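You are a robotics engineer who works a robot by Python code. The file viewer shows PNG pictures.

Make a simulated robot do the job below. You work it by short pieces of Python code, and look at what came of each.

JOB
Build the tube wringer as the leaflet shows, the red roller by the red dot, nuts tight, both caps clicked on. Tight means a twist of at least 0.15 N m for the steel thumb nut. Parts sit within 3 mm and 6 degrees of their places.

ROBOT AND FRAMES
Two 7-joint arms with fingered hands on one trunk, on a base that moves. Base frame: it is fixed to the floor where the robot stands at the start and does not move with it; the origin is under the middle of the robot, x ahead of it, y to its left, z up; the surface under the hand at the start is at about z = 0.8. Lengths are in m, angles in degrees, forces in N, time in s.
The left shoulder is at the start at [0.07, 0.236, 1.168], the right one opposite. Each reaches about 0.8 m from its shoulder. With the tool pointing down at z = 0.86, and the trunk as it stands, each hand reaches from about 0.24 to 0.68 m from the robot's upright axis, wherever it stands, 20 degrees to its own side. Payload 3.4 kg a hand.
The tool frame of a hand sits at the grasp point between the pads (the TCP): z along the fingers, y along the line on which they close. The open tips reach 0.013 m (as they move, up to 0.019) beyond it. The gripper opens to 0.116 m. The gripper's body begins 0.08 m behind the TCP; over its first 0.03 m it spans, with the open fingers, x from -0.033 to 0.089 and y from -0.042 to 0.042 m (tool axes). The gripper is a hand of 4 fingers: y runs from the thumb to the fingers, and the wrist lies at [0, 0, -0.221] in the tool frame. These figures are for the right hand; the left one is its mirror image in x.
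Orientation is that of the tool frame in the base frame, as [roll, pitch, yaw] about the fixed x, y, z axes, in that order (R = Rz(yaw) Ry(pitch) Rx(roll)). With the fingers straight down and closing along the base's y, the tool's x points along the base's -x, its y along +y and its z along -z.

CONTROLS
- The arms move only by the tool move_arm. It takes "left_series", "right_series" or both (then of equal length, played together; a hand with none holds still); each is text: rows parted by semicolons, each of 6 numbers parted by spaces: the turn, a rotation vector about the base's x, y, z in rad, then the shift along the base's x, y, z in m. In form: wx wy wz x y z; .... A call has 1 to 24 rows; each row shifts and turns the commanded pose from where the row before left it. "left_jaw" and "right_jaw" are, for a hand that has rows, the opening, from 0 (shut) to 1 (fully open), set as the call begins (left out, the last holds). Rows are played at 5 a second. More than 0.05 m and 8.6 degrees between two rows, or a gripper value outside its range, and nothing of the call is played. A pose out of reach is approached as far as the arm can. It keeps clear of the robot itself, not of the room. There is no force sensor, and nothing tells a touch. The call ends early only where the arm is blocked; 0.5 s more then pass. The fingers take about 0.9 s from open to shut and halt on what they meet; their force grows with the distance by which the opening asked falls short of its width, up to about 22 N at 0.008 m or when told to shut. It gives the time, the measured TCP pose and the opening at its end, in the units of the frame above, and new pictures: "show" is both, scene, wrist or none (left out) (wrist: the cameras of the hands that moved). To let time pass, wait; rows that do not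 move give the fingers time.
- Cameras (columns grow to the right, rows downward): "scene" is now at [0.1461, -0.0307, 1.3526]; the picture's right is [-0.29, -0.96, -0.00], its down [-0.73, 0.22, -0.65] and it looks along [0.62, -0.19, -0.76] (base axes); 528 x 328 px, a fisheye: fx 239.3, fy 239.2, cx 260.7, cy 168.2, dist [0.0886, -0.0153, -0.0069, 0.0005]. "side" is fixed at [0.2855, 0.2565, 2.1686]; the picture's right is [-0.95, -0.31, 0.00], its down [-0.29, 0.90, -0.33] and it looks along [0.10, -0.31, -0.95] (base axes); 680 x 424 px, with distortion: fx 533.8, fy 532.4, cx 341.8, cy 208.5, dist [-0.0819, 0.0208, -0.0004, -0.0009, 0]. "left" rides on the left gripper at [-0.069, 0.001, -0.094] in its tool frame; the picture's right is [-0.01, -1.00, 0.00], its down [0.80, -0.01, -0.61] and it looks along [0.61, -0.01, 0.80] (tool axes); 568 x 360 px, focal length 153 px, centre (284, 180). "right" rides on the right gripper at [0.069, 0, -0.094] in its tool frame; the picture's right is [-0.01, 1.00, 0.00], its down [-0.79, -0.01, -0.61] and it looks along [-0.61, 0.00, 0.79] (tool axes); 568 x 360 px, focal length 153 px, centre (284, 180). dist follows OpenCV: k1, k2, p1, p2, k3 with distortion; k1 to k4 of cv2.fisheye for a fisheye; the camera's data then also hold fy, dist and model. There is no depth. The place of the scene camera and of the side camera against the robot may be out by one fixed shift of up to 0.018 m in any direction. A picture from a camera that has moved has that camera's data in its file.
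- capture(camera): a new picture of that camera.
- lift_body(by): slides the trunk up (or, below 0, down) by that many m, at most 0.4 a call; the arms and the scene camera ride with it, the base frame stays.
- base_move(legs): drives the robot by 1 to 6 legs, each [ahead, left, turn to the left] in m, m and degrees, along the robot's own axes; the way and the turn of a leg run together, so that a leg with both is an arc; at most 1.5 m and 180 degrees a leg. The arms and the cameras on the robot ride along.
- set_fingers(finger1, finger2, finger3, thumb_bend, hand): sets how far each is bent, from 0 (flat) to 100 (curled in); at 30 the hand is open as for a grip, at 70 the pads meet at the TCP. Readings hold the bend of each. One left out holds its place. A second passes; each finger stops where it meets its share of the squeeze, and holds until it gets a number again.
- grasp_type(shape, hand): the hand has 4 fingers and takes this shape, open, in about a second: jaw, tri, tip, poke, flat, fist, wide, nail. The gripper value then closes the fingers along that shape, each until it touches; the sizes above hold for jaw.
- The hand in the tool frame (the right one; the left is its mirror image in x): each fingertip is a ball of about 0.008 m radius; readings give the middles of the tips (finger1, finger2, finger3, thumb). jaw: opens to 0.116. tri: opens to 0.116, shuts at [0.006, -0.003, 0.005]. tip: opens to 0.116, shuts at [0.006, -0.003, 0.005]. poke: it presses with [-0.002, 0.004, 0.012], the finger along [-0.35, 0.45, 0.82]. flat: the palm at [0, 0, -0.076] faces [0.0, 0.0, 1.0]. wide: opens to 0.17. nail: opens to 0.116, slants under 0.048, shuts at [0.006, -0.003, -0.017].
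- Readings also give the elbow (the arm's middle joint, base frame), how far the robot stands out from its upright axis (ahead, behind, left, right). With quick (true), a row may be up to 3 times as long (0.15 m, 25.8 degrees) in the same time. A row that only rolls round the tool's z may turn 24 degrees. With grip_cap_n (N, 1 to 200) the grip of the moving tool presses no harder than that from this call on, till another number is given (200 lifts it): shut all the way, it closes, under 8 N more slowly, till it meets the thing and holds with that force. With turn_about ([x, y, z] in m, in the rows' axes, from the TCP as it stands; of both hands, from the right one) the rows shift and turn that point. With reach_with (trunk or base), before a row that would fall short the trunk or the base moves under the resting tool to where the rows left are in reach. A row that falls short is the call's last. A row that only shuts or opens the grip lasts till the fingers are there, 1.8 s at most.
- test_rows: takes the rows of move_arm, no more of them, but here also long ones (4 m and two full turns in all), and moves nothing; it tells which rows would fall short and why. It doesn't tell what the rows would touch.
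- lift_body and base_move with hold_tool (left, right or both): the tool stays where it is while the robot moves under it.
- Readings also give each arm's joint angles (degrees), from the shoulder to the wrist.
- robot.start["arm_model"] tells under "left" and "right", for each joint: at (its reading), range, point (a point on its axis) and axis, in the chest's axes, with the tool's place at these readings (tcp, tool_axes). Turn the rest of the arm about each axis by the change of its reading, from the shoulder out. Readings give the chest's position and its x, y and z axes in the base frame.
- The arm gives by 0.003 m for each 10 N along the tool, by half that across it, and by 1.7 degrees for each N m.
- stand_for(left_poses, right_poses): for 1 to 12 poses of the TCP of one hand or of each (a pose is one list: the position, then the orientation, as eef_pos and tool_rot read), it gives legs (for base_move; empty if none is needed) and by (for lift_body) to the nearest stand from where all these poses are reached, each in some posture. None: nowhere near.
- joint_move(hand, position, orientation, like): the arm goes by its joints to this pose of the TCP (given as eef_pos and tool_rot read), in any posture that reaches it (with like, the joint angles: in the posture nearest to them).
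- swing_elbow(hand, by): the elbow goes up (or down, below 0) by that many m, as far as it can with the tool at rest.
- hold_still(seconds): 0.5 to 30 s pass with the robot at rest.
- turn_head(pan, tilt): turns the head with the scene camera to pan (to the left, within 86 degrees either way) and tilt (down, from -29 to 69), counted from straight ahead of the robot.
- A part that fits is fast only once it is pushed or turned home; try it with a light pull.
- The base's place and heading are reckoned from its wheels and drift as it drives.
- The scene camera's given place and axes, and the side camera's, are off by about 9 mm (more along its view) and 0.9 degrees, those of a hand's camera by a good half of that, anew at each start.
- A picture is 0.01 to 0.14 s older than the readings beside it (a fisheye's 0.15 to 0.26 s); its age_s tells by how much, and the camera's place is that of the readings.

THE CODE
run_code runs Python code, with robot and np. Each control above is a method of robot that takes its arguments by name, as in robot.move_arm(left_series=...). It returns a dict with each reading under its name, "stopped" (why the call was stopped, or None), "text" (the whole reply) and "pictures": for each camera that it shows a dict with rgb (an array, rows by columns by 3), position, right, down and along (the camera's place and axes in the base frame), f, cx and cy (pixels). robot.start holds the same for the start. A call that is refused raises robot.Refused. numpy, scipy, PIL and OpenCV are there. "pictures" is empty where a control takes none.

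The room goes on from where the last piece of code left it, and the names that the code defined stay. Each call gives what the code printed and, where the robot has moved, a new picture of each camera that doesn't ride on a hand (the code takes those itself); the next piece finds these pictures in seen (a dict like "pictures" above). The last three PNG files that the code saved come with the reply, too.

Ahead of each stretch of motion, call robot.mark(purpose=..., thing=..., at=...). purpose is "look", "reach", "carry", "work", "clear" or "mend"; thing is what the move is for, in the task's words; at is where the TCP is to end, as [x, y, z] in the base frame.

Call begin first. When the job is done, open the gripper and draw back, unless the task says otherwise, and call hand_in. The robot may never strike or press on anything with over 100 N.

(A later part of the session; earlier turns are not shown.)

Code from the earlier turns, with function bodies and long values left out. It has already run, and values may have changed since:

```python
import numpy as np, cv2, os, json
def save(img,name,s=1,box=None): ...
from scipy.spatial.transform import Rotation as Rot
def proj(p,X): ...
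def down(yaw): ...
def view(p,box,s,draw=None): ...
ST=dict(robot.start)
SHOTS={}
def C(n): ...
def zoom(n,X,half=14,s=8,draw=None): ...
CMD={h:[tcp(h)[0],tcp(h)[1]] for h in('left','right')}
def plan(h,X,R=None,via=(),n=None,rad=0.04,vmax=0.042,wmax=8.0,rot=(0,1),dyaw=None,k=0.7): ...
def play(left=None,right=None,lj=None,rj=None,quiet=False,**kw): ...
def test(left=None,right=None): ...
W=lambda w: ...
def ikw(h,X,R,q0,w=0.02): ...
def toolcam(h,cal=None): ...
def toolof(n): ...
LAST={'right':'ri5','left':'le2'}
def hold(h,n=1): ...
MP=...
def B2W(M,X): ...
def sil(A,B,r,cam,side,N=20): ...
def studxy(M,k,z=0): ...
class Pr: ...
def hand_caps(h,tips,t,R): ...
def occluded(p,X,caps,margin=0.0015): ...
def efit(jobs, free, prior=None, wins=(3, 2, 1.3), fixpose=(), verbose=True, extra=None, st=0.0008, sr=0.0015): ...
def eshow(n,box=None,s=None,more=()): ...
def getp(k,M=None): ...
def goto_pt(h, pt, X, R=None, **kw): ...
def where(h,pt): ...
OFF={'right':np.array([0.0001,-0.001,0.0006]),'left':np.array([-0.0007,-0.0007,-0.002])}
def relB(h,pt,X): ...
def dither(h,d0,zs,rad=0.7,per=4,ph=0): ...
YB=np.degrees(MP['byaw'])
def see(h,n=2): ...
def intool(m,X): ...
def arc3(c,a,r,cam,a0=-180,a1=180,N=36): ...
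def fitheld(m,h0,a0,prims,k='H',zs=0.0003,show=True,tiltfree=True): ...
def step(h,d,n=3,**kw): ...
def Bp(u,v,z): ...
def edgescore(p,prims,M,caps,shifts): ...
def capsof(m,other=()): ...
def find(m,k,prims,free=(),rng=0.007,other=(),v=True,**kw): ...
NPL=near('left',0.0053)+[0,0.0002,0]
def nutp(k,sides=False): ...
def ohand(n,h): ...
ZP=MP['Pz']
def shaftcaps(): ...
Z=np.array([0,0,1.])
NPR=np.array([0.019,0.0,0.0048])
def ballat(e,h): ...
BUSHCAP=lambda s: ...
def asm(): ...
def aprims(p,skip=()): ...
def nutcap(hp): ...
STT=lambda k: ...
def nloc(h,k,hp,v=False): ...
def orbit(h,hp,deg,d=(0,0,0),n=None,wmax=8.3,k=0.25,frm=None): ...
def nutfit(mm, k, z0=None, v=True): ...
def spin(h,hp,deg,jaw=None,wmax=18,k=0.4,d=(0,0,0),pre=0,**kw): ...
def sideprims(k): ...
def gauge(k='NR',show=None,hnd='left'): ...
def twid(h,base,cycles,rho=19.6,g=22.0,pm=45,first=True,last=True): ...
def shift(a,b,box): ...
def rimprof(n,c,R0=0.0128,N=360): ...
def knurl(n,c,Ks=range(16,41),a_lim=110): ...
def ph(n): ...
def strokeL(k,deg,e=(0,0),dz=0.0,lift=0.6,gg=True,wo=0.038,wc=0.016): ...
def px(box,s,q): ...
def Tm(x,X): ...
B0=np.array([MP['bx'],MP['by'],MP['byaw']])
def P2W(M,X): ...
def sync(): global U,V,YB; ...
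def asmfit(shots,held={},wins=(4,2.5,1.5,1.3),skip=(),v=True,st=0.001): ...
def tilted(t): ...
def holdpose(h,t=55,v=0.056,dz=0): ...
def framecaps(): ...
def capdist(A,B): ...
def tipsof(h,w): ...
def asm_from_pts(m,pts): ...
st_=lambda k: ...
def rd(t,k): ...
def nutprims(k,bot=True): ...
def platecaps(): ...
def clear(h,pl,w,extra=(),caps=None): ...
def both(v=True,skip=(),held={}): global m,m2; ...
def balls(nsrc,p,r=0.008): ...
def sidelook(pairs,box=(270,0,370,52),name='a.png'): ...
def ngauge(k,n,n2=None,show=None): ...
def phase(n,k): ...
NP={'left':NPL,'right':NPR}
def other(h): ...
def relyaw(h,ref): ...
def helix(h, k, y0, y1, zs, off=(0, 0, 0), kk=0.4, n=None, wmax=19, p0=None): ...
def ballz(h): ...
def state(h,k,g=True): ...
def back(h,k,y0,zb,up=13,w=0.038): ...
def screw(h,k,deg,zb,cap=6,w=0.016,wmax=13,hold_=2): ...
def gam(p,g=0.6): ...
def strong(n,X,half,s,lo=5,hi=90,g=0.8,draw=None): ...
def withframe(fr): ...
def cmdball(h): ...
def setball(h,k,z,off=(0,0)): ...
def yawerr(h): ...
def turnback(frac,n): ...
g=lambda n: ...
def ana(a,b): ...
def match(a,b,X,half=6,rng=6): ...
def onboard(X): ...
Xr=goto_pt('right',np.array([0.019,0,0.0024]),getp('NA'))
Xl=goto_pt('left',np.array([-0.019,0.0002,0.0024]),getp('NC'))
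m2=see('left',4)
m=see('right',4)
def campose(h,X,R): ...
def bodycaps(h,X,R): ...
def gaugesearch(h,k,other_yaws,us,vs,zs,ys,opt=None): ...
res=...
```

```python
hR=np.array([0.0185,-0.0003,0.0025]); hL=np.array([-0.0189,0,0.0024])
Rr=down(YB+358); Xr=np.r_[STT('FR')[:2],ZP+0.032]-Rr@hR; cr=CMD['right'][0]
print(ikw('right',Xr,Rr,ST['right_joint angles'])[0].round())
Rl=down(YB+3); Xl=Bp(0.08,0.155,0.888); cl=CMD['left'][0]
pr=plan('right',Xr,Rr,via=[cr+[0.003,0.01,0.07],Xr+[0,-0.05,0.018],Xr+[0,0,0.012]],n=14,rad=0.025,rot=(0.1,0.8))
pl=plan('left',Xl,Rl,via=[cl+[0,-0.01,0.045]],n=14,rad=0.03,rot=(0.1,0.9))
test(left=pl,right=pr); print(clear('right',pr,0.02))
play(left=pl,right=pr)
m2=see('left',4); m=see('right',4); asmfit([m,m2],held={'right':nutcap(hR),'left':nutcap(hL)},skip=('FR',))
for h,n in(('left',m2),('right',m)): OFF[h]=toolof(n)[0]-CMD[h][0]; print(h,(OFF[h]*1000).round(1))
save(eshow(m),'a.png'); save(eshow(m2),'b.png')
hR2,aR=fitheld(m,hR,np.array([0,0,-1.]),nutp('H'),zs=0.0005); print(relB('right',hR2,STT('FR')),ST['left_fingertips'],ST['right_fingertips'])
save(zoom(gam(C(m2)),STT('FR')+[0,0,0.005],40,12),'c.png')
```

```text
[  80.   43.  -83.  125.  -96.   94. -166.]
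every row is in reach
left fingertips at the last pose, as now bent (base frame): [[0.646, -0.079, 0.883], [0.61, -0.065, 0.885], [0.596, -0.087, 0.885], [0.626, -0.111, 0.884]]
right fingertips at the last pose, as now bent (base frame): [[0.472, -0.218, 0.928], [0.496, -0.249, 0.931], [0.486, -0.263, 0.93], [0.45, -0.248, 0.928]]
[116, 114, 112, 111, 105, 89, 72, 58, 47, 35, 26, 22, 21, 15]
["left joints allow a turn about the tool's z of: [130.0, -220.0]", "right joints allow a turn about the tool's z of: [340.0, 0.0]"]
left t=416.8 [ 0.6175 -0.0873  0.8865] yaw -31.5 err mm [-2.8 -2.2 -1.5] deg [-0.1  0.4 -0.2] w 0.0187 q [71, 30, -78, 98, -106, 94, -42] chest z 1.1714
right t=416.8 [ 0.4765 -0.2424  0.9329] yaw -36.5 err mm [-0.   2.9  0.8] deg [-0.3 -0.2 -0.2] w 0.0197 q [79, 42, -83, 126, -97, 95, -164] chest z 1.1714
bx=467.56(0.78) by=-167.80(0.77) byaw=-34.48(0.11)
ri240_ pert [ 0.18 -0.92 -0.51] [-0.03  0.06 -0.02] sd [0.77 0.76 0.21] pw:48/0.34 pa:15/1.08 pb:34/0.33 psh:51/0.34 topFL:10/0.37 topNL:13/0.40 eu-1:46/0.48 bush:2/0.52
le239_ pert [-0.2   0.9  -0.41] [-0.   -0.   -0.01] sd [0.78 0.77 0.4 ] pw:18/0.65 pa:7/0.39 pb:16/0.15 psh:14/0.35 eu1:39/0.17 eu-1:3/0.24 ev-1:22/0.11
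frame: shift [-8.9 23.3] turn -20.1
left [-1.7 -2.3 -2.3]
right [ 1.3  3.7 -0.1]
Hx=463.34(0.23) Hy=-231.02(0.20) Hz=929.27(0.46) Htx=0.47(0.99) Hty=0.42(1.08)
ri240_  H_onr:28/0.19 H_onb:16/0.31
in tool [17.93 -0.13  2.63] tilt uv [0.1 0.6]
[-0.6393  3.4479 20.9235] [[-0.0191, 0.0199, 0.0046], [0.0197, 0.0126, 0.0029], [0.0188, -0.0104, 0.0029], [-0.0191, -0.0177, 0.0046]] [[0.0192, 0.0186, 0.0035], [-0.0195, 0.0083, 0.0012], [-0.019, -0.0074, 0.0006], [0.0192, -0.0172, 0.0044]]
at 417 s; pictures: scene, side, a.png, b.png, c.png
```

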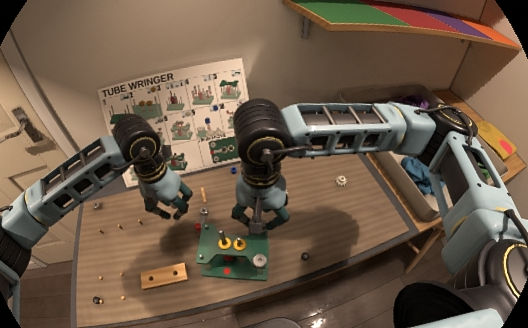

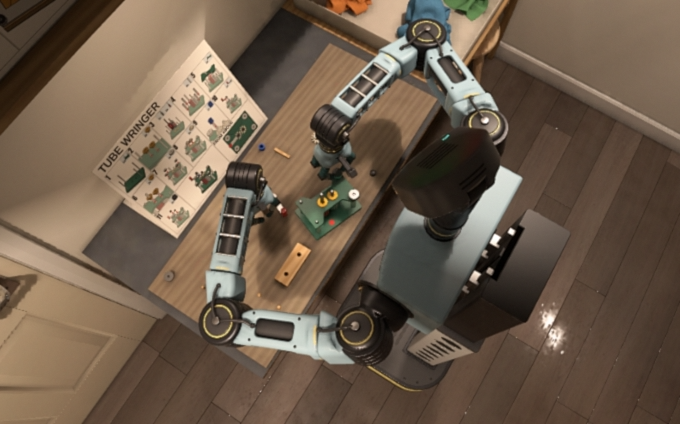

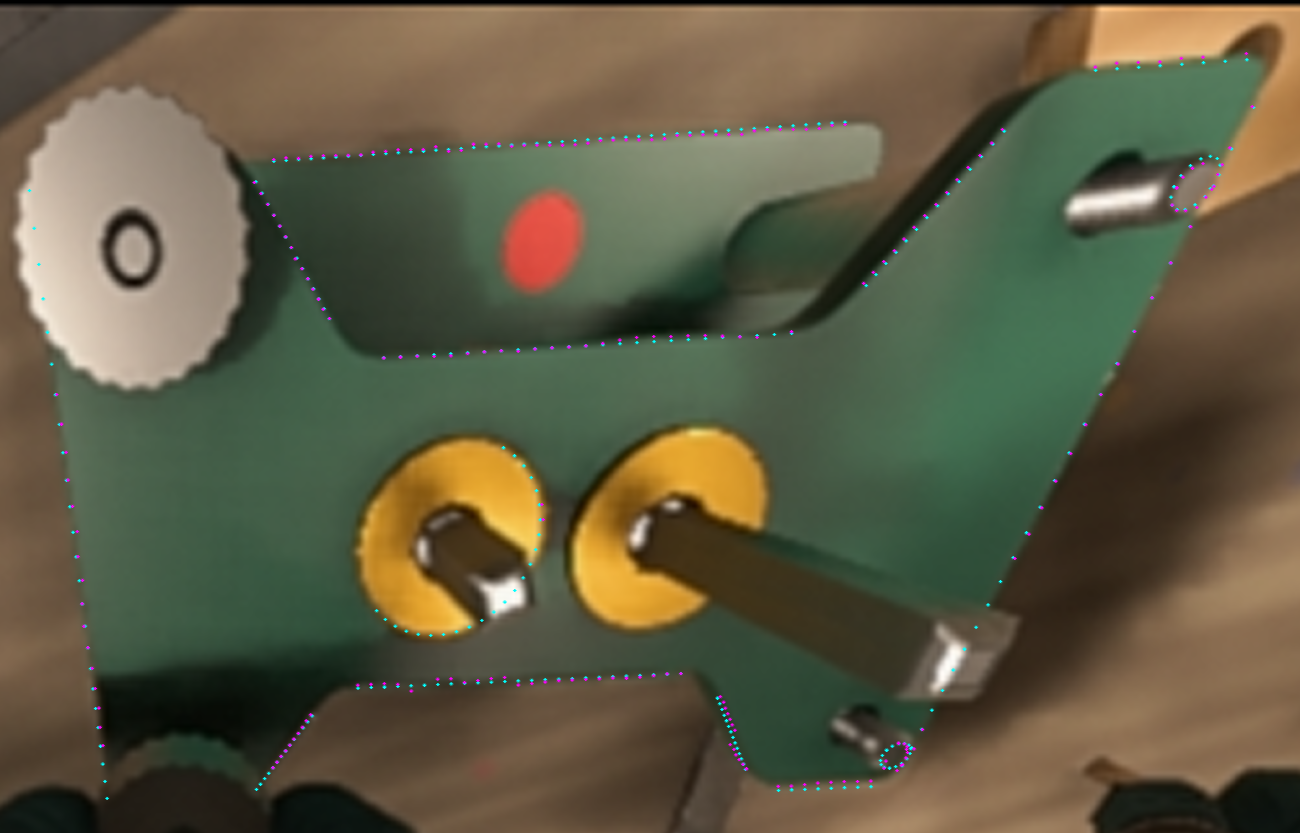

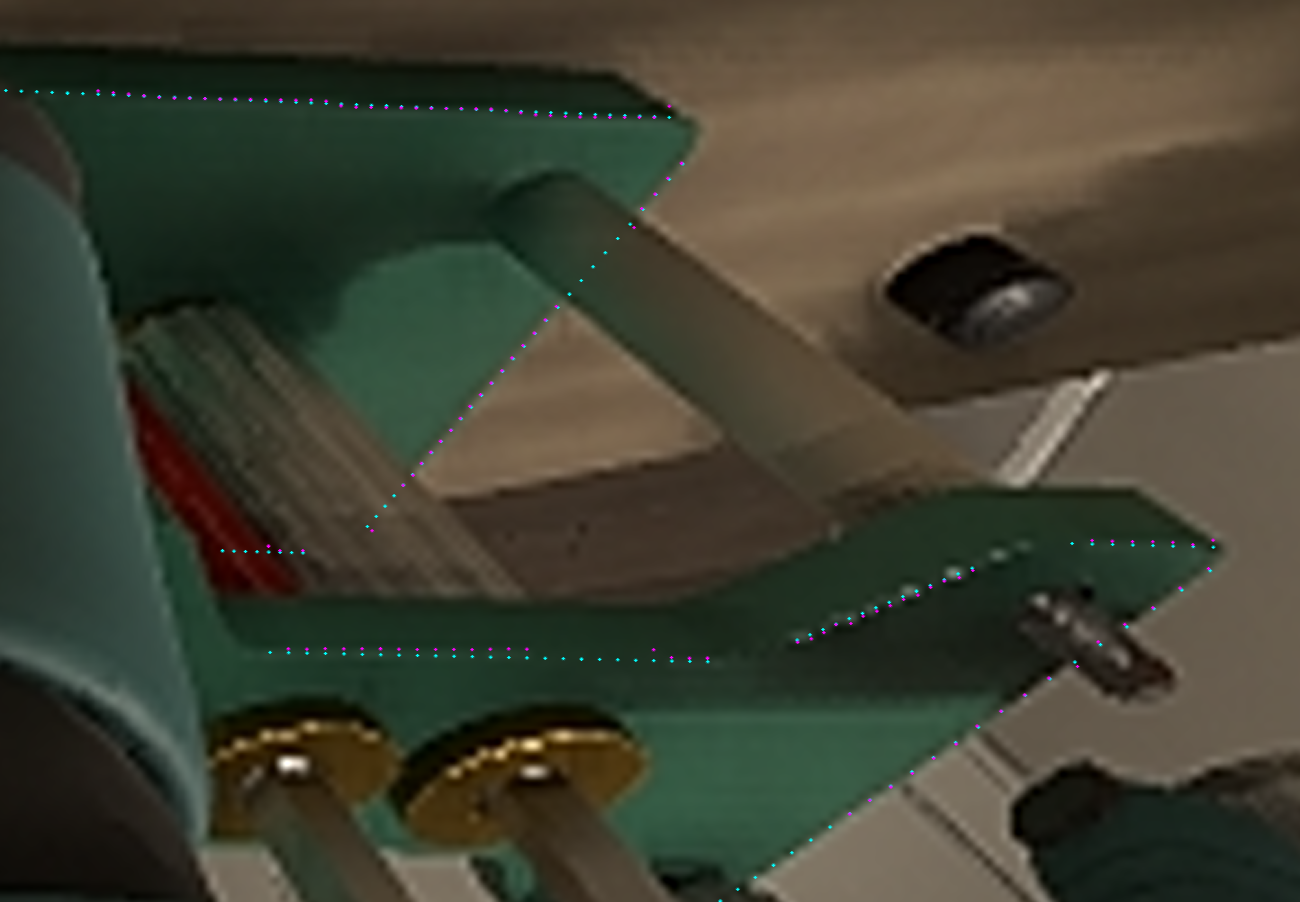

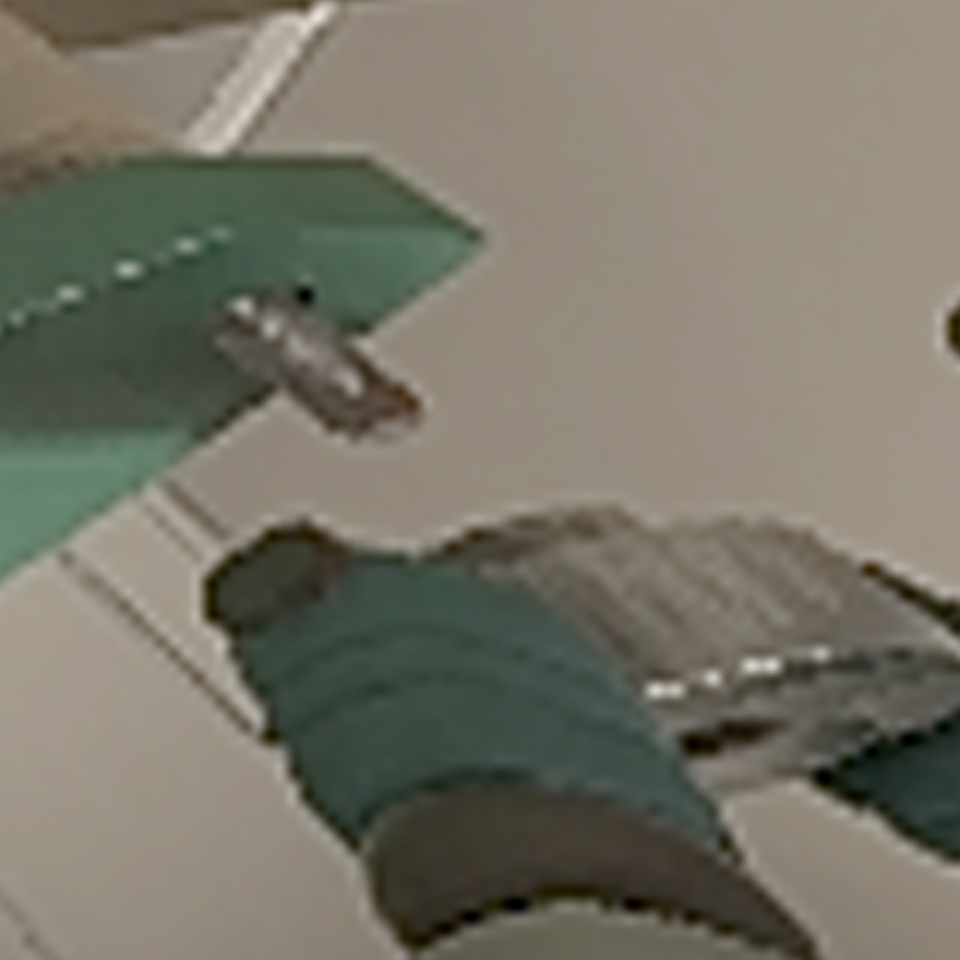

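```python
MP['pyw']=0.
def P2W(M,X):
    X=np.asarray(X,float); a=M['pyw']; u=X[...,1]; v=-X[...,0]
    return B2W(M,np.stack([u-a*v+M['pu'],v+a*u+M['pv'],X[...,2]+M['Pz']-M['bz']],-1))
def studside(k): return [Pr('stud'+k,lambda M,c,k=k,sd_=sd_:sil(studxy(M,k,0.0765),studxy(M,k,0.082),0.0029,c,sd_),sig=0.5,own=True) for sd_ in(1,-1)]
MP.update(nox=0.,noy=0.,nt=0.0125)
def seated(k): return [Pr('n'+k,lambda M,c,k=k:arc3(np.r_[studxy(M,k)[:2],ZP+0.0125],Z,0.0126,c,-100,100,30),own=True)]
efit({m:(aprims(C(m),skip=('FR',))+seated('NR'),nutcap(hR),asm()),m2:(aprims(C(m2))+studside('FR'),nutcap(hL),asm()+ohand(m2,'right'))},['bx','by','byaw','pu','pv','pyw'],prior=dict(byaw=0.02,pyw=0.01,pu=0.001,pv=0.001),wins=(2,1.5,1.3),st=0.001); sync(); print(np.degrees(MP['pyw']))
OFF['right']=toolof(m)[0]-CMD['right'][0]
hR=0.5*(hR+hR2); print(relB('right',hR,STT('FR')))
X=goto_pt('right',hR,STT('FR')+[0,0,0.0125+0.0025])
play(right=plan('right',X,n=5,k=0.6))
def look2(h,k,hh):
    global m,m2
    m2=see('left',4); m=see('right',4); held={h:nutcap(hh)} if hh is not None else {}
    if other(h) in HELD: held[other(h)]=nutcap(HELD[other(h)])
    asmfit([m,m2],held=held,skip=(k,),v=False,wins=(3,2,1.3))
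    for g,n in(('left',m2),('right',m)): OFF[g]=toolof(n)[0]-CMD[g][0]
    print('off',(OFF[h]*1000).round(1))
HELD={'left':hL}
look2('right','FR',hR); hR2,aR=fitheld(m,hR,np.array([0,0,-1.]),nutp('H'),zs=0.0005,show=False); print(relB('right',hR,STT('FR')))
H=where('right',hR); save(zoom(gam(C(m2)),STT('FR')+[0,0,0.005],40,12,draw=[(np.array([STT('FR'),H-[0,0,0.0125]]),(255,0,0)),(arc3(H-[0,0,0.009],Z,0.0128,C(m2)['position']),(0,255,255))]),'c.png')
```

```text
bx=467.92(0.77) by=-167.46(0.75) byaw=-34.64(0.10) pu=-0.13(0.09) pv=-0.41(0.11) pyw=7.58(1.66)
ri240_ pert [-0.34 -1.09  0.14] [-0.09  0.01 -0.02] sd [0.77 0.75 0.16] pw:49/0.43 pa:16/0.33 pb:34/0.46 psh:51/0.18 topFL:10/0.47 topNL:14/0.42 eu-1:47/0.30 nNR:30/0.35
le239_ pert [ 0.33  1.07 -0.  ] [ 0.02 -0.02 -0.01] sd [0.77 0.75 0.39] pw:18/0.76 pa:7/0.38 pb:16/0.14 psh:14/0.38 topFR:12/0.51 eu1:38/0.14 eu-1:4/0.70 ev-1:22/0.07 studFR:38/0.21
frame: shift [-8.6 23.7] turn -20.2
0.43435526954360043
[-1.0701  2.5108 21.7153]
["right joints allow a turn about the tool's z of: [340.0, 0.0]"]
right t=418.4 [ 0.476  -0.2481  0.9258] yaw -36.5 err mm [ 0.  -0.1  0.4] deg [-0.3 -0.2 -0.2] w 0.0189 q [78, 43, -83, 126, -98, 94, -165] chest z 1.1714
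frame: shift [-8.8 22.3] turn -20.2
off [-0.3 -0.7  0.2]
in tool [18.32 -0.15  2.68] tilt uv [-0.2 -0. ]
[ 0.7682 -2.8095 14.6417]
at 418 s; pictures: scene, side, c.png
```

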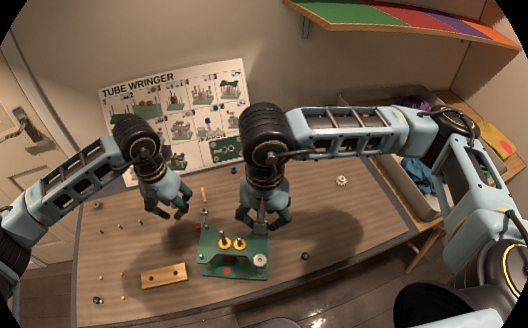

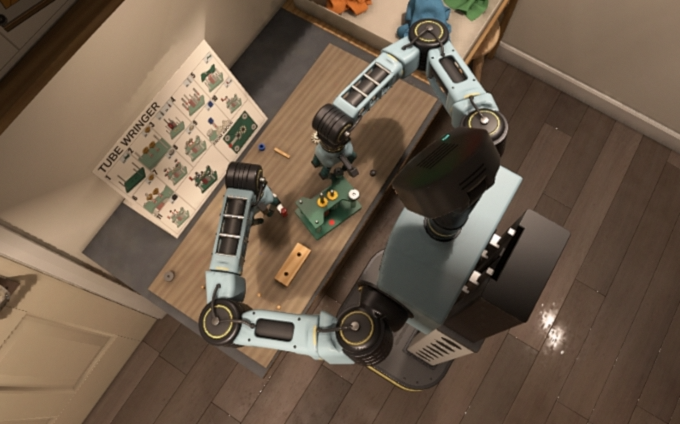

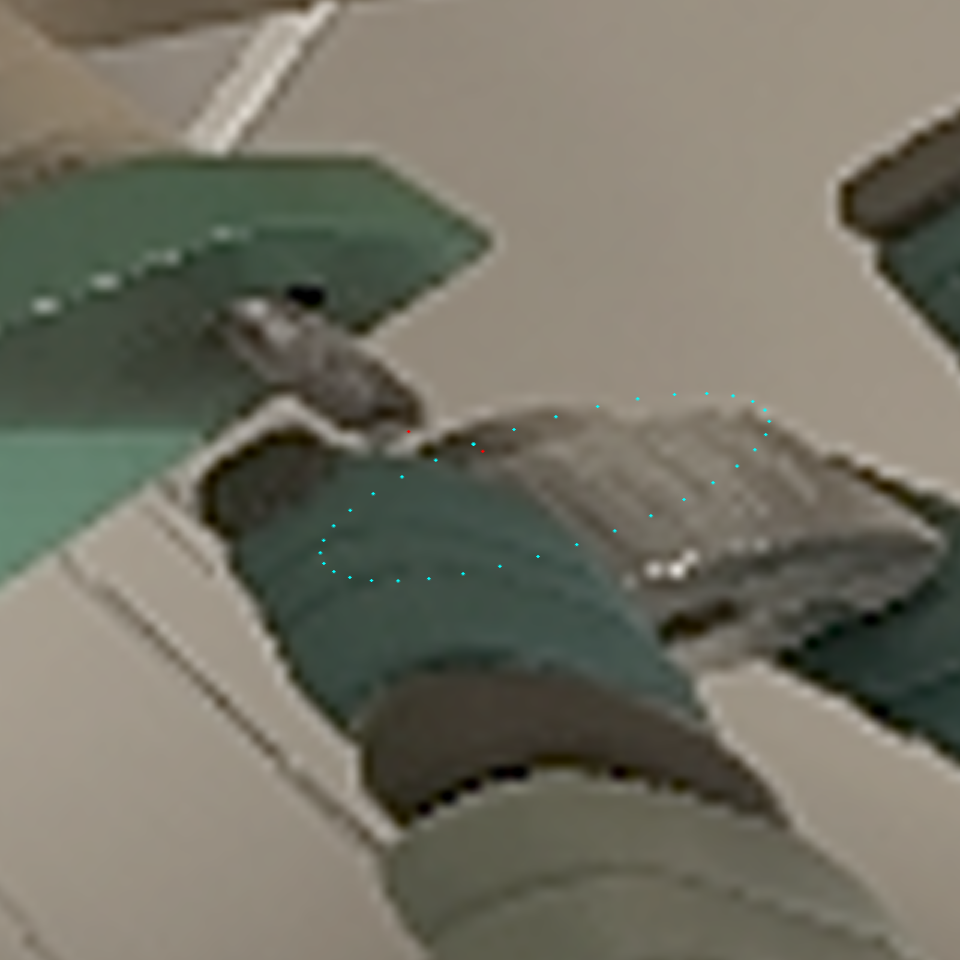

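```python
step('right',(-0.8,2.7,-0.8),n=3)
look2('right','FR',hR); print(relB('right',hR,STT('FR')))
def showgauge(h,k,hh,name='c.png'):
    o=LAST[other(h)]; H=where(h,hh); save(zoom(gam(C(o)),STT(k)+[0,0,0.005],40,12,draw=[(np.array([STT(k),H-[0,0,0.0125]]),(255,0,0)),(arc3(H-[0,0,0.009],Z,0.0128,C(o)['position']),(0,255,255))]),name)
showgauge('right','FR',hR)
```

```text
["right joints allow a turn about the tool's z of: [340.0, 0.0]"]
frame: shift [-8.3 23.6] turn -20.3
off [-0.3  1.3 -0.3]
[-0.772   0.1475 13.2524]
at 420 s; pictures: scene, side, c.png
```

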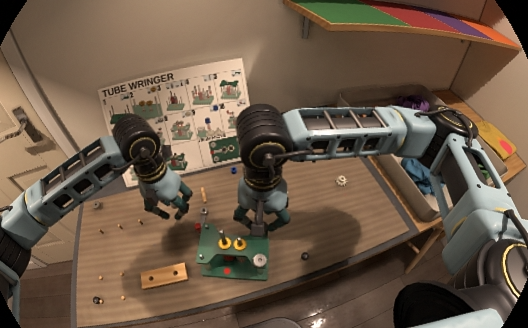

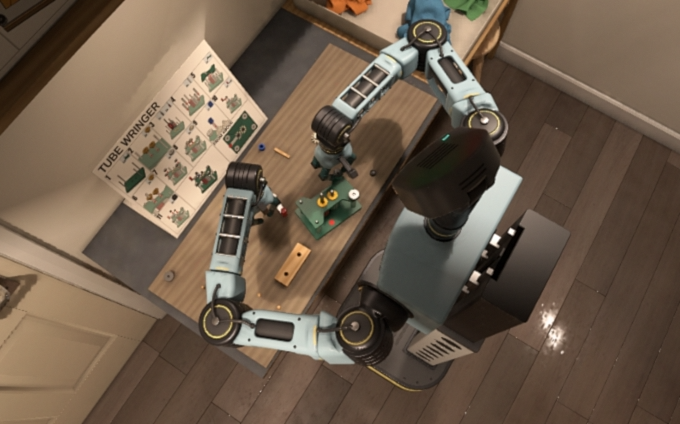

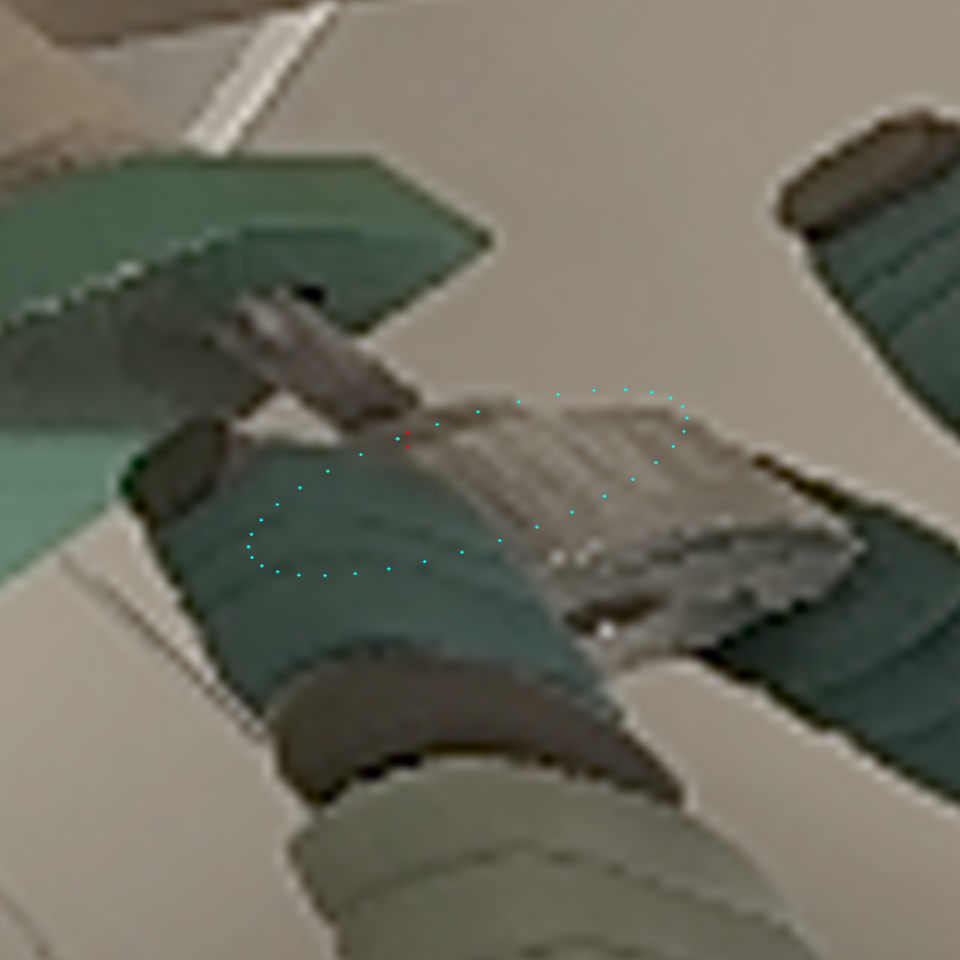

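```python
play(right=dither('right',(0.6,-0.1),[-1,-2,-3,-4,-5,-6,-6.5],rad=0.4),quiet=True)
look2('right','FR',hR); hR2,aR=fitheld(m,hR,np.array([0,0,-1.]),nutp('H'),zs=0.001,show=False); print(relB('right',hR2,STT('FR'))+[0,0,10.8],ST['right_fingertips'])
showgauge('right','FR',hR2)
```

```text
["right joints allow a turn about the tool's z of: [340.0, 0.0]"]
frame: shift [-8.9 23.3] turn -20.3
off [-1.1  1.1  0.9]
in tool [18.33 -0.06  2.68] tilt uv [-0.9 -0.1]
[-0.4942  0.2854 18.6935] [[0.0182, 0.0195, 0.0049], [-0.019, 0.0131, 0.0031], [-0.019, -0.0126, 0.0034], [0.0194, -0.018, 0.0048]]
at 422 s; pictures: scene, side, c.png
```

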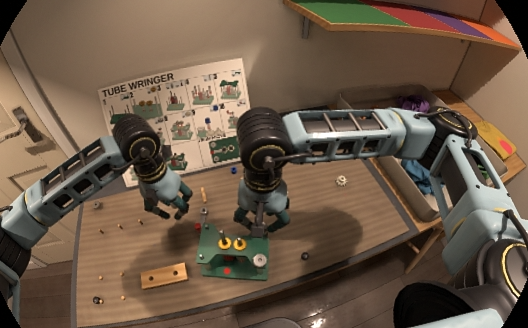

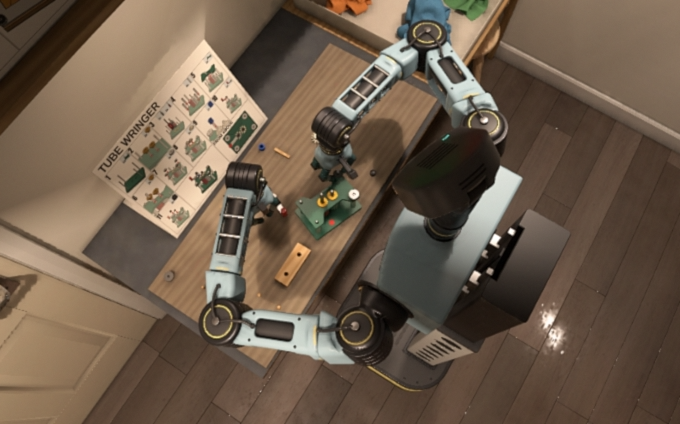

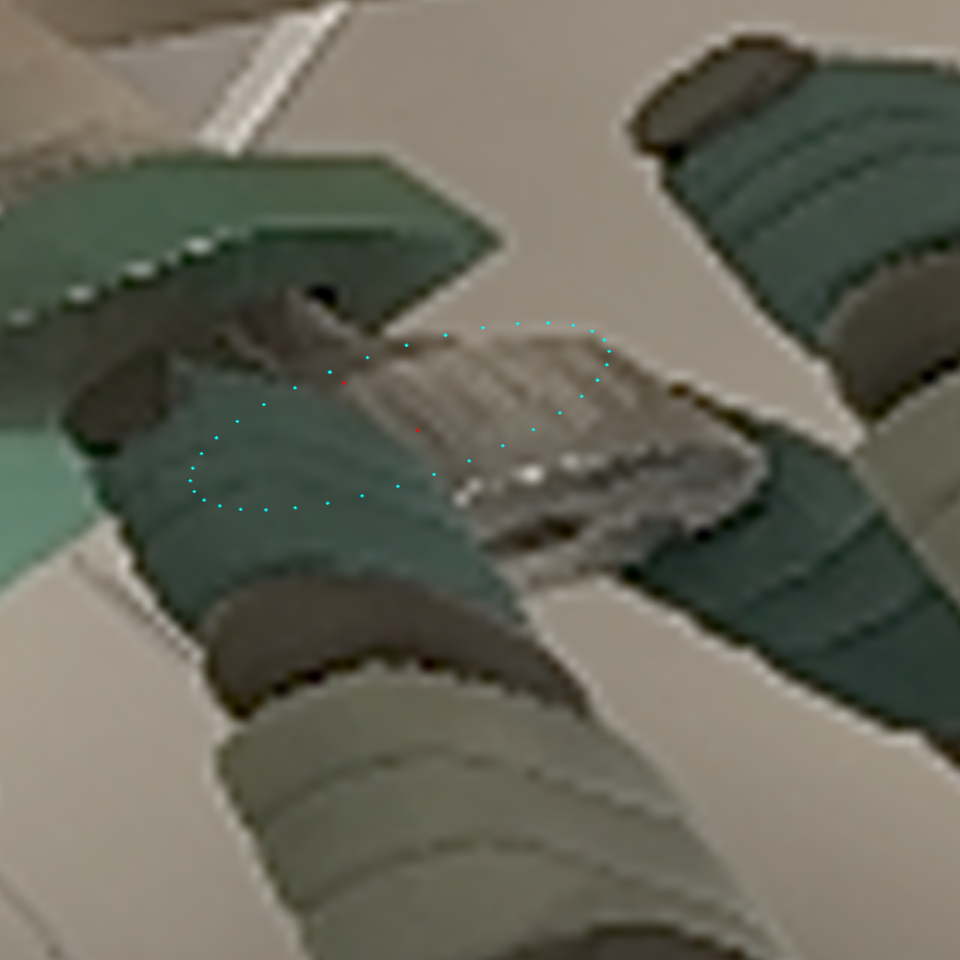

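```python
robot.mark(purpose='work',thing='thumb nut (screw on)',at=CMD['right'][0].tolist())
pr=orbit('right',hR,-168,(0.3,-0.2,-3.0),wmax=8.3,k=0.2); print(len(pr),clear('right',pr[-8:],0.02,caps=shaftcaps()))
play(right=pr,quiet=True)
look2('right','FR',hR); hR2,aR=fitheld(m,hR,np.array([0,0,-1.]),nutp('H'),zs=0.001,show=False); print(relB('right',hR2,STT('FR'))+[0,0,10.8],ST['right_fingertips'])
def ngauge(k,n,show=None,rng=0.003):
    h=SHOTS[n]['cam']; MP.update(nox=0.,noy=0.,nh=0.0090); oc=shaftcaps()+ohand(n,other(h)); pr=nutprims(k); P=[pr[3],pr[0]]; z0=MP['nt']
    dz=np.arange(-rng,rng,0.0002); sc=edgescore(C(n),P,MP,capsof(n,oc),np.c_[0*dz,0*dz,dz]); MP['nt']+=dz[sc.argmax()]
    efit({n:(P,(),oc)},['nt'],fixpose=[n],wins=(1.5,1.3),verbose=False); D=efit.D[n]
    if show: q=proj(C(n),np.r_[STT(k)[:2],ZP+MP['nt']-0.005])[0]; save(eshow(n,box=np.r_[q-[42,30],q+[42,30]]),show)
    print('GAUGE top %.2f'%(MP['nt']*1000),[len(d['e']) for d in D]); return MP['nt']
MP['nt']=0.0175; ngauge('FR',m2,'c.png')
```

```text
23 [15, 13, 12, 12, 13, 14, 13, 8]
["right joints allow a turn about the tool's z of: [170.0, -180.0]"]
frame: shift [-9.  22.8] turn -20.3
off [-1.2  0.8  1.9]
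in tool [17.66 -0.86  3.35] tilt uv [-2.2 -0.6]
[-0.8536  0.5693 15.9535] [[0.0185, 0.0181, 0.0045], [-0.0193, 0.0123, 0.003], [-0.019, -0.0126, 0.0034], [0.0193, -0.0193, 0.0045]]
GAUGE top 16.32 [15, 16]
at 427 s; pictures: scene, side, c.png
```

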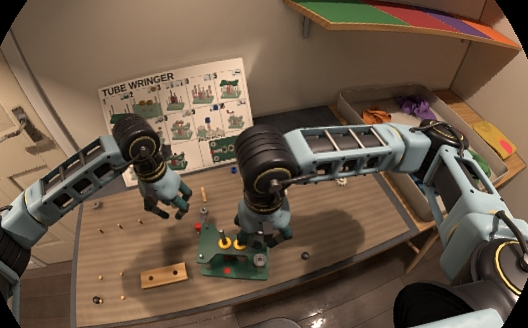

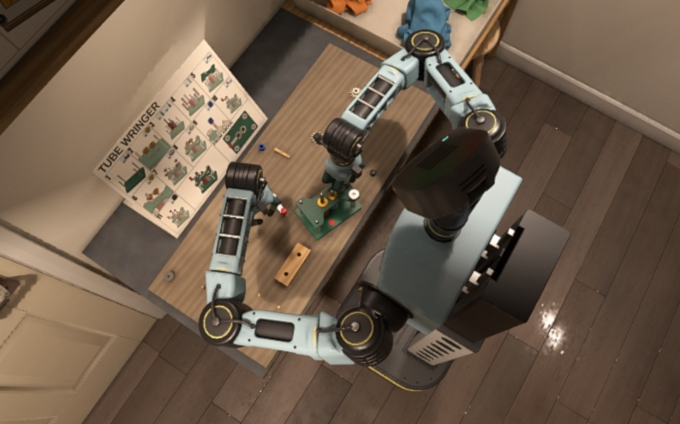

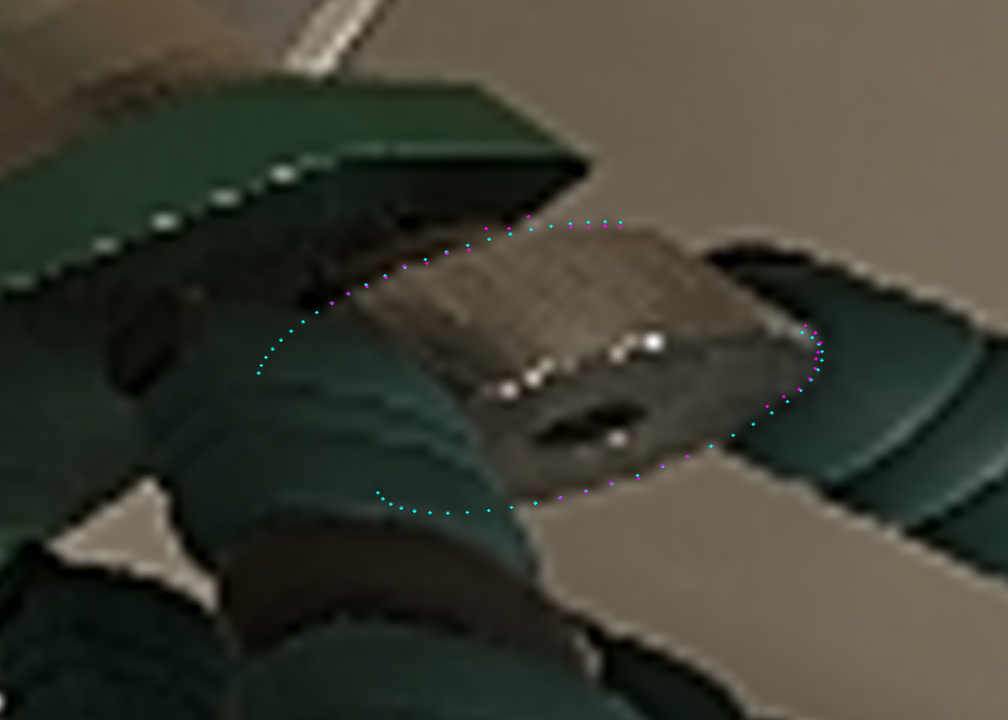

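```python
import io,contextlib
def quietly(f,*a,**k):
    with contextlib.redirect_stdout(io.StringIO()): return f(*a,**k)
PAIR={'left':NPL,'right':NPR}
def st2(h,k,tag):
    quietly(look2,h,k,NP[h]-[0,0,0.003]); e=relB(h,NP[h],STT(k)); F=np.array(ST[h+'_fingertips'])*1000; idx=[0,3] if abs(F[0,0]-NP[h][0]*1000)<10 else [1,2]
    t,R=toolof(LAST[h]); b=((t+R@(F[idx].mean(0)/1000))[2]-ZP)*1000; fr=np.r_[(np.array([MP['bx'],MP['by']])-B0[:2])*1000,np.degrees(MP['byaw']-B0[2])]
    print(tag,'t=%.0f'%ST['time'],'rel',e[:2].round(1),'ball %.1f'%b,'off z %.1f'%(OFF[h][2]*1000),'y',F[:,1].round(1),'frame',fr.round(1),'yawerr %.2f'%np.degrees(Rot.from_matrix(R@CMD[h][1].T).as_rotvec())[2])
    return e,b,fr,F[idx,1]
def back(h,k,y0,zb,up=None,w=0.036,wmax=20):
    up=zb+1.5 if up is None else up; y=relyaw(h,y0-120)
    pl=helix(h,k,y,y0,lambda i,n:up if i<n-2 else zb+(up-zb)*(n-i)/3,off=np.r_[BIAS[h][:2],0],wmax=wmax)
    c,R=CMD[h]; z=(c+R@NP[h])[2]; first=[(c+[0,0,max(0,ZP+up/1000-z)],R)]
    quietly(play,**{h:first+pl,h[0]+'j':W(w)},quick=True,quiet=True)
def screw(h,k,deg,dz0,dz,cap=8,w=0.016,wmax=13,hold_=2):
    c,R=CMD[h]; e=where(h,NP[h])-STT(k); c1=c-np.r_[0.6*e[:2],0]+[0,0,dz0/1000]
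    pl=plan(h,c1,n=1)*hold_; o=orbit(h,NP[h],-deg,(0,0,dz),wmax=wmax,k=0.3,frm=(c1,R))
    r=quietly(play,**{h:pl+o,h[0]+'j':W(w)},quick=True,quiet=True,grip_cap_n=cap)
    if r['stopped']: print(r['stopped'])
    return r
BIAS={'right':np.array([-0.0007,0.0008,0.0007]),'left':np.zeros(3)}
def cycle(h,k,y0,deg,cap=8,w=0.016,gauge=True,zmin=10.2):
    nt=MP['nt']*1000; zb=max(zmin,nt-4.8)
    back(h,k,y0,zb-BIAS[h][2]*1000); e,b,fr0,_=st2(h,k,' open ')
    if np.abs(e[:2]).max()>4 or b>nt-1: print('ABORT'); return False
    r=screw(h,k,deg,np.clip(0.7*(zb-b),-1.5,0.7),-deg/360 if zb>zmin+0.4 else 0,cap=cap,w=w); e,b,fr,y=st2(h,k,' shut ')
    if gauge: ngauge(k,LAST[other(h)],'c.png',rng=0.0012); print('   advance %.2f'%(nt-MP['nt']*1000))
    return (not r['stopped']) and b<MP['nt']*1000-0.5 and np.abs(y).mean()>16.3 and np.abs(fr-fr0).max()<2.5
for i in range(3):
    if not cycle('right','FR',358,168): break
quietly(fitheld,m2,hL,np.array([0,0,-1.]),nutp('H'),zs=0.001,show=False); print('left nut',intool(m2,getp('H'))*1000,ST['left_fingertips'])
```

```text
open  t=431 rel [ 0.  -1.1] ball 11.9 off z 0.3 y [ 25.9  25.3 -25.8 -25.8] frame [ -8.9  23.  -20.2] yawerr -0.04
 shut  t=436 rel [-0.2 -0.1] ball 11.7 off z 1.1 y [ 18.6   6.8  -7.6 -18.1] frame [ -9.3  22.7 -20.3] yawerr -0.22
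GAUGE top 15.81 [13, 18]
   advance 0.51
 open  t=439 rel [ 0.  -2.1] ball 12.8 off z 2.0 y [ 25.4  24.4 -26.6 -26.9] frame [ -9.5  23.  -20.2] yawerr 0.06
 shut  t=443 rel [-2. -1.] ball 10.9 off z 1.4 y [ 17.6   6.7  -6.7 -18.4] frame [ -8.4  22.7 -20.2] yawerr 0.19
GAUGE top 15.61 [14, 14]
   advance 0.20
 open  t=446 rel [ 1.  -1.1] ball 12.2 off z 2.1 y [ 26.   26.3 -25.7 -26. ] frame [ -9.4  23.  -20.2] yawerr -0.06
 shut  t=450 rel [ 0.1 -0.8] ball 11.5 off z 3.3 y [ 17.2   6.6  -8.4 -18.5] frame [ -9.3  23.8 -20.3] yawerr -0.20
GAUGE top 14.94 [14, 17]
   advance 0.67
left nut [-19.4022   0.3015   3.0377] [[-0.0197, 0.0202, 0.0055], [0.0188, 0.0146, 0.0043], [0.0191, -0.0157, 0.0043], [-0.0196, -0.0182, 0.0036]]
at 450 s; pictures: scene, side, c.png
```

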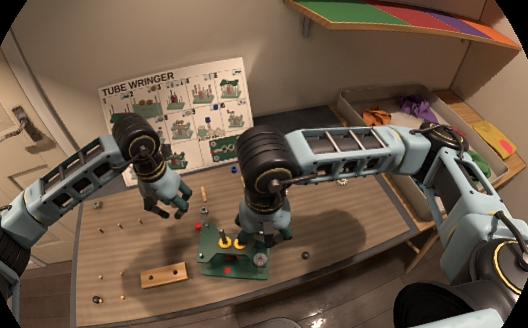

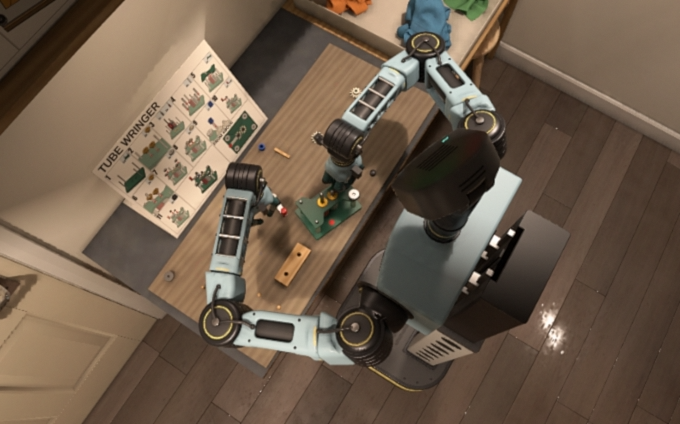

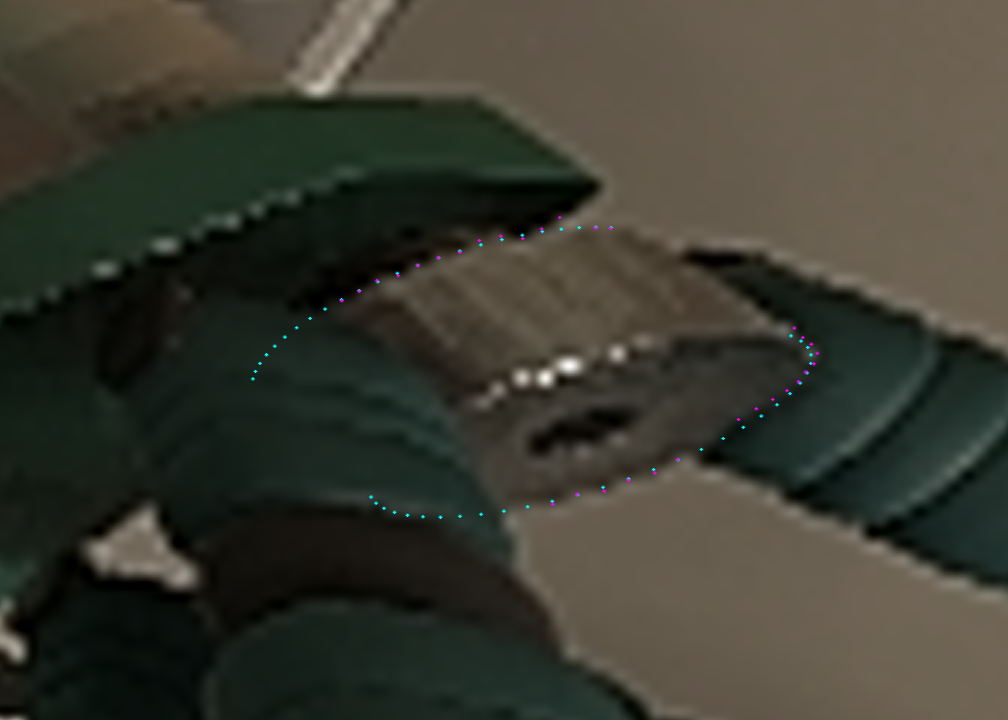

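```python
quietly(play,left=hold('left'),lj=W(0.013),quiet=True); print(ST['left_fingertips'])
BIAS['right']=np.array([-0.0010,-0.0002,0.0016])
for i in range(4):
    if not cycle('right','FR',358,168,zmin=10.0): break
quietly(fitheld,m2,hL,np.array([0,0,-1.]),nutp('H'),zs=0.001,show=False); print('left nut',intool(m2,getp('H'))*1000,ST['left_fingertips'])
```

```text
[[-0.0193, 0.0173, 0.0048], [0.0184, 0.0086, 0.0016], [0.019, -0.0072, 0.0016], [-0.019, -0.0168, 0.0043]]
 open  t=454 rel [-0.9  0.8] ball 12.2 off z 3.0 y [ 26.2  25.7 -26.4 -26.3] frame [ -9.2  22.3 -20.3] yawerr 0.04
 shut  t=458 rel [ 0.6 -1.1] ball 10.1 off z 3.0 y [ 16.2  15.  -14.4 -17.3] frame [ -8.9  22.6 -20.1] yawerr -0.01
GAUGE top 14.52 [13, 15]
   advance 0.42
 open  t=461 rel [ 0.4 -0.7] ball 11.4 off z 2.6 y [ 25.6  26.5 -26.8 -26. ] frame [ -9.2  22.9 -20.2] yawerr 0.02
 shut  t=465 rel [ 0.5 -0.2] ball 10.6 off z 2.4 y [ 17.1   9.5 -10.1 -16.3] frame [ -9.2  22.9 -20.3] yawerr -0.25
GAUGE top 14.12 [13, 13]
   advance 0.40
 open  t=468 rel [ 0.  -0.9] ball 11.0 off z 2.2 y [ 25.5  25.4 -26.  -25.8] frame [ -8.9  24.3 -20.2] yawerr -0.05
 shut  t=472 rel [1.8 0.1] ball 10.2 off z 2.2 y [ 15.8  14.6 -12.7 -15.3] frame [ -9.6  23.5 -20.1] yawerr 0.11
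GAUGE top 13.78 [13, 12]
   advance 0.34
left nut [-19.0048  -1.6926   2.473 ] [[-0.0196, 0.0146, 0.0051], [0.0191, 0.014, 0.0046], [0.0198, -0.0144, 0.0042], [-0.0191, -0.014, 0.0053]]
at 472 s; pictures: scene, side, c.png
```

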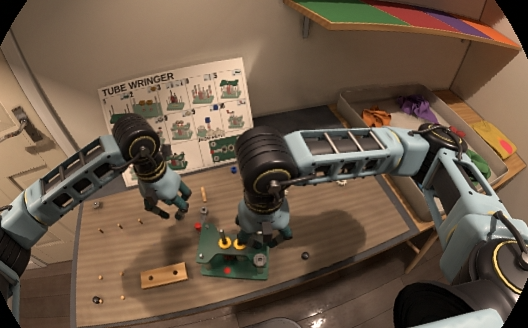

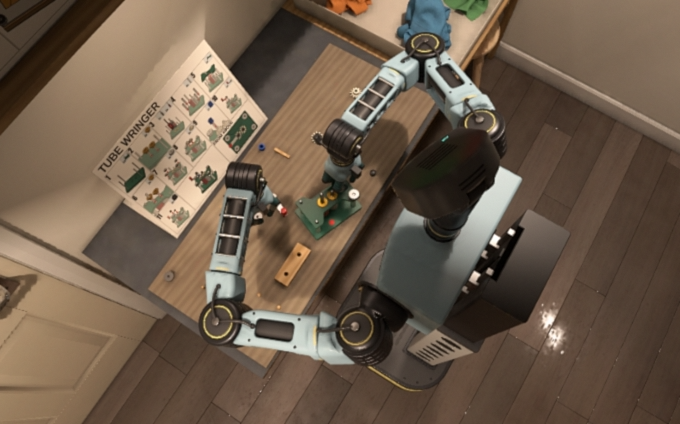

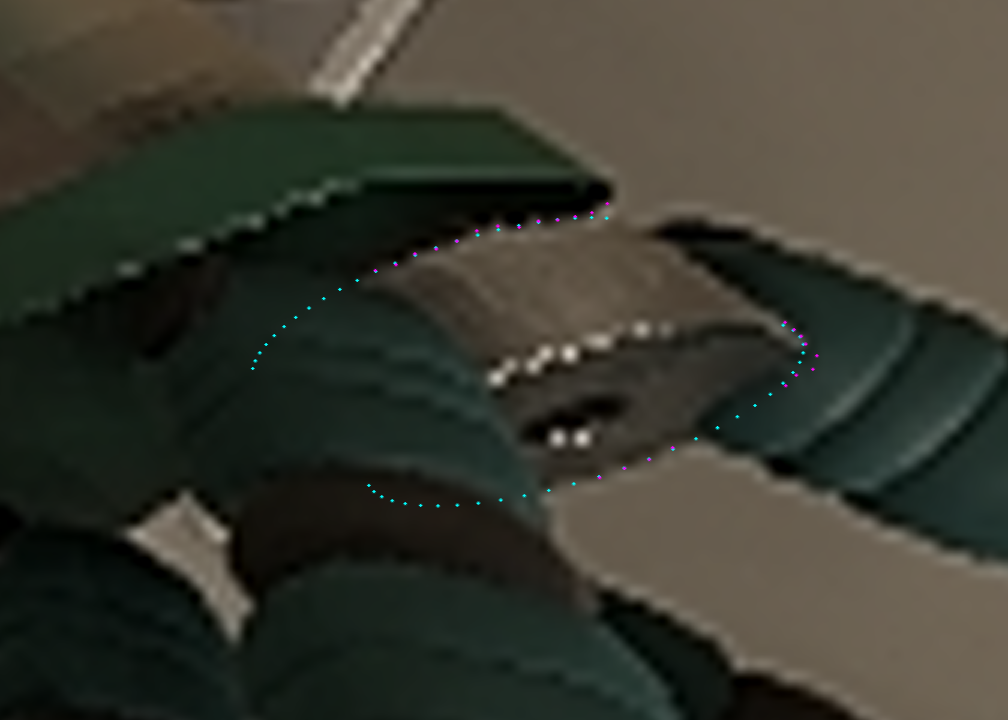

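```python
HELD={}
m2=see('left',6); save(gam(C(m2))['rgb'],'a.png',2)
ks=[k for k in SHOTS if k.startswith('ri')][-13:]; print(ks,[SHOTS[k]['st']['time'] for k in ks])
sel=[k for k in ks if abs(SHOTS[k]['st']['right_fingertips'][0][1])<0.022][-6:]
T=[view(gam(SHOTS[k]),(239,120,329,205),5) for k in sel]; save(np.vstack([np.hstack(T[:3]),np.hstack(T[3:])]),'b.png')
kl=[k for k in SHOTS if k.startswith('le')][-9:]; print([(SHOTS[k]['st']['time'],[round(f[1]*1000,1) for f in SHOTS[k]['st']['left_fingertips']]) for k in kl])
T=[view(gam(SHOTS[k]),(239,105,329,190),5) for k in kl[:6]]; save(np.vstack([np.hstack(T[:3]),np.hstack(T[3:])]),'c.png')
```

```text
['ri248_', 'ri250_', 'ri252_', 'ri254_', 'ri256_', 'ri258_', 'ri260_', 'ri262_', 'ri264_', 'ri266_', 'ri268_', 'ri270_', 'ri272_'] [427.0, 430.8, 435.7, 438.7, 442.8, 445.8, 449.9, 453.7, 457.7, 460.7, 464.7, 467.7, 472.2]
[(445.8, [19.9, 14.0, -13.0, -18.2]), (449.9, [20.2, 14.6, -15.7, -18.2]), (453.7, [17.3, 8.6, -7.2, -16.8]), (457.7, [14.6, 14.0, -14.4, -14.0]), (460.7, [14.6, 14.0, -14.4, -14.0]), (464.7, [14.6, 14.0, -14.4, -14.0]), (467.7, [14.6, 14.0, -14.4, -14.0]), (472.2, [14.6, 14.0, -14.4, -14.0]), (472.2, [14.6, 14.0, -14.4, -14.0])]
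at 472 s; pictures: a.png, b.png, c.png
```

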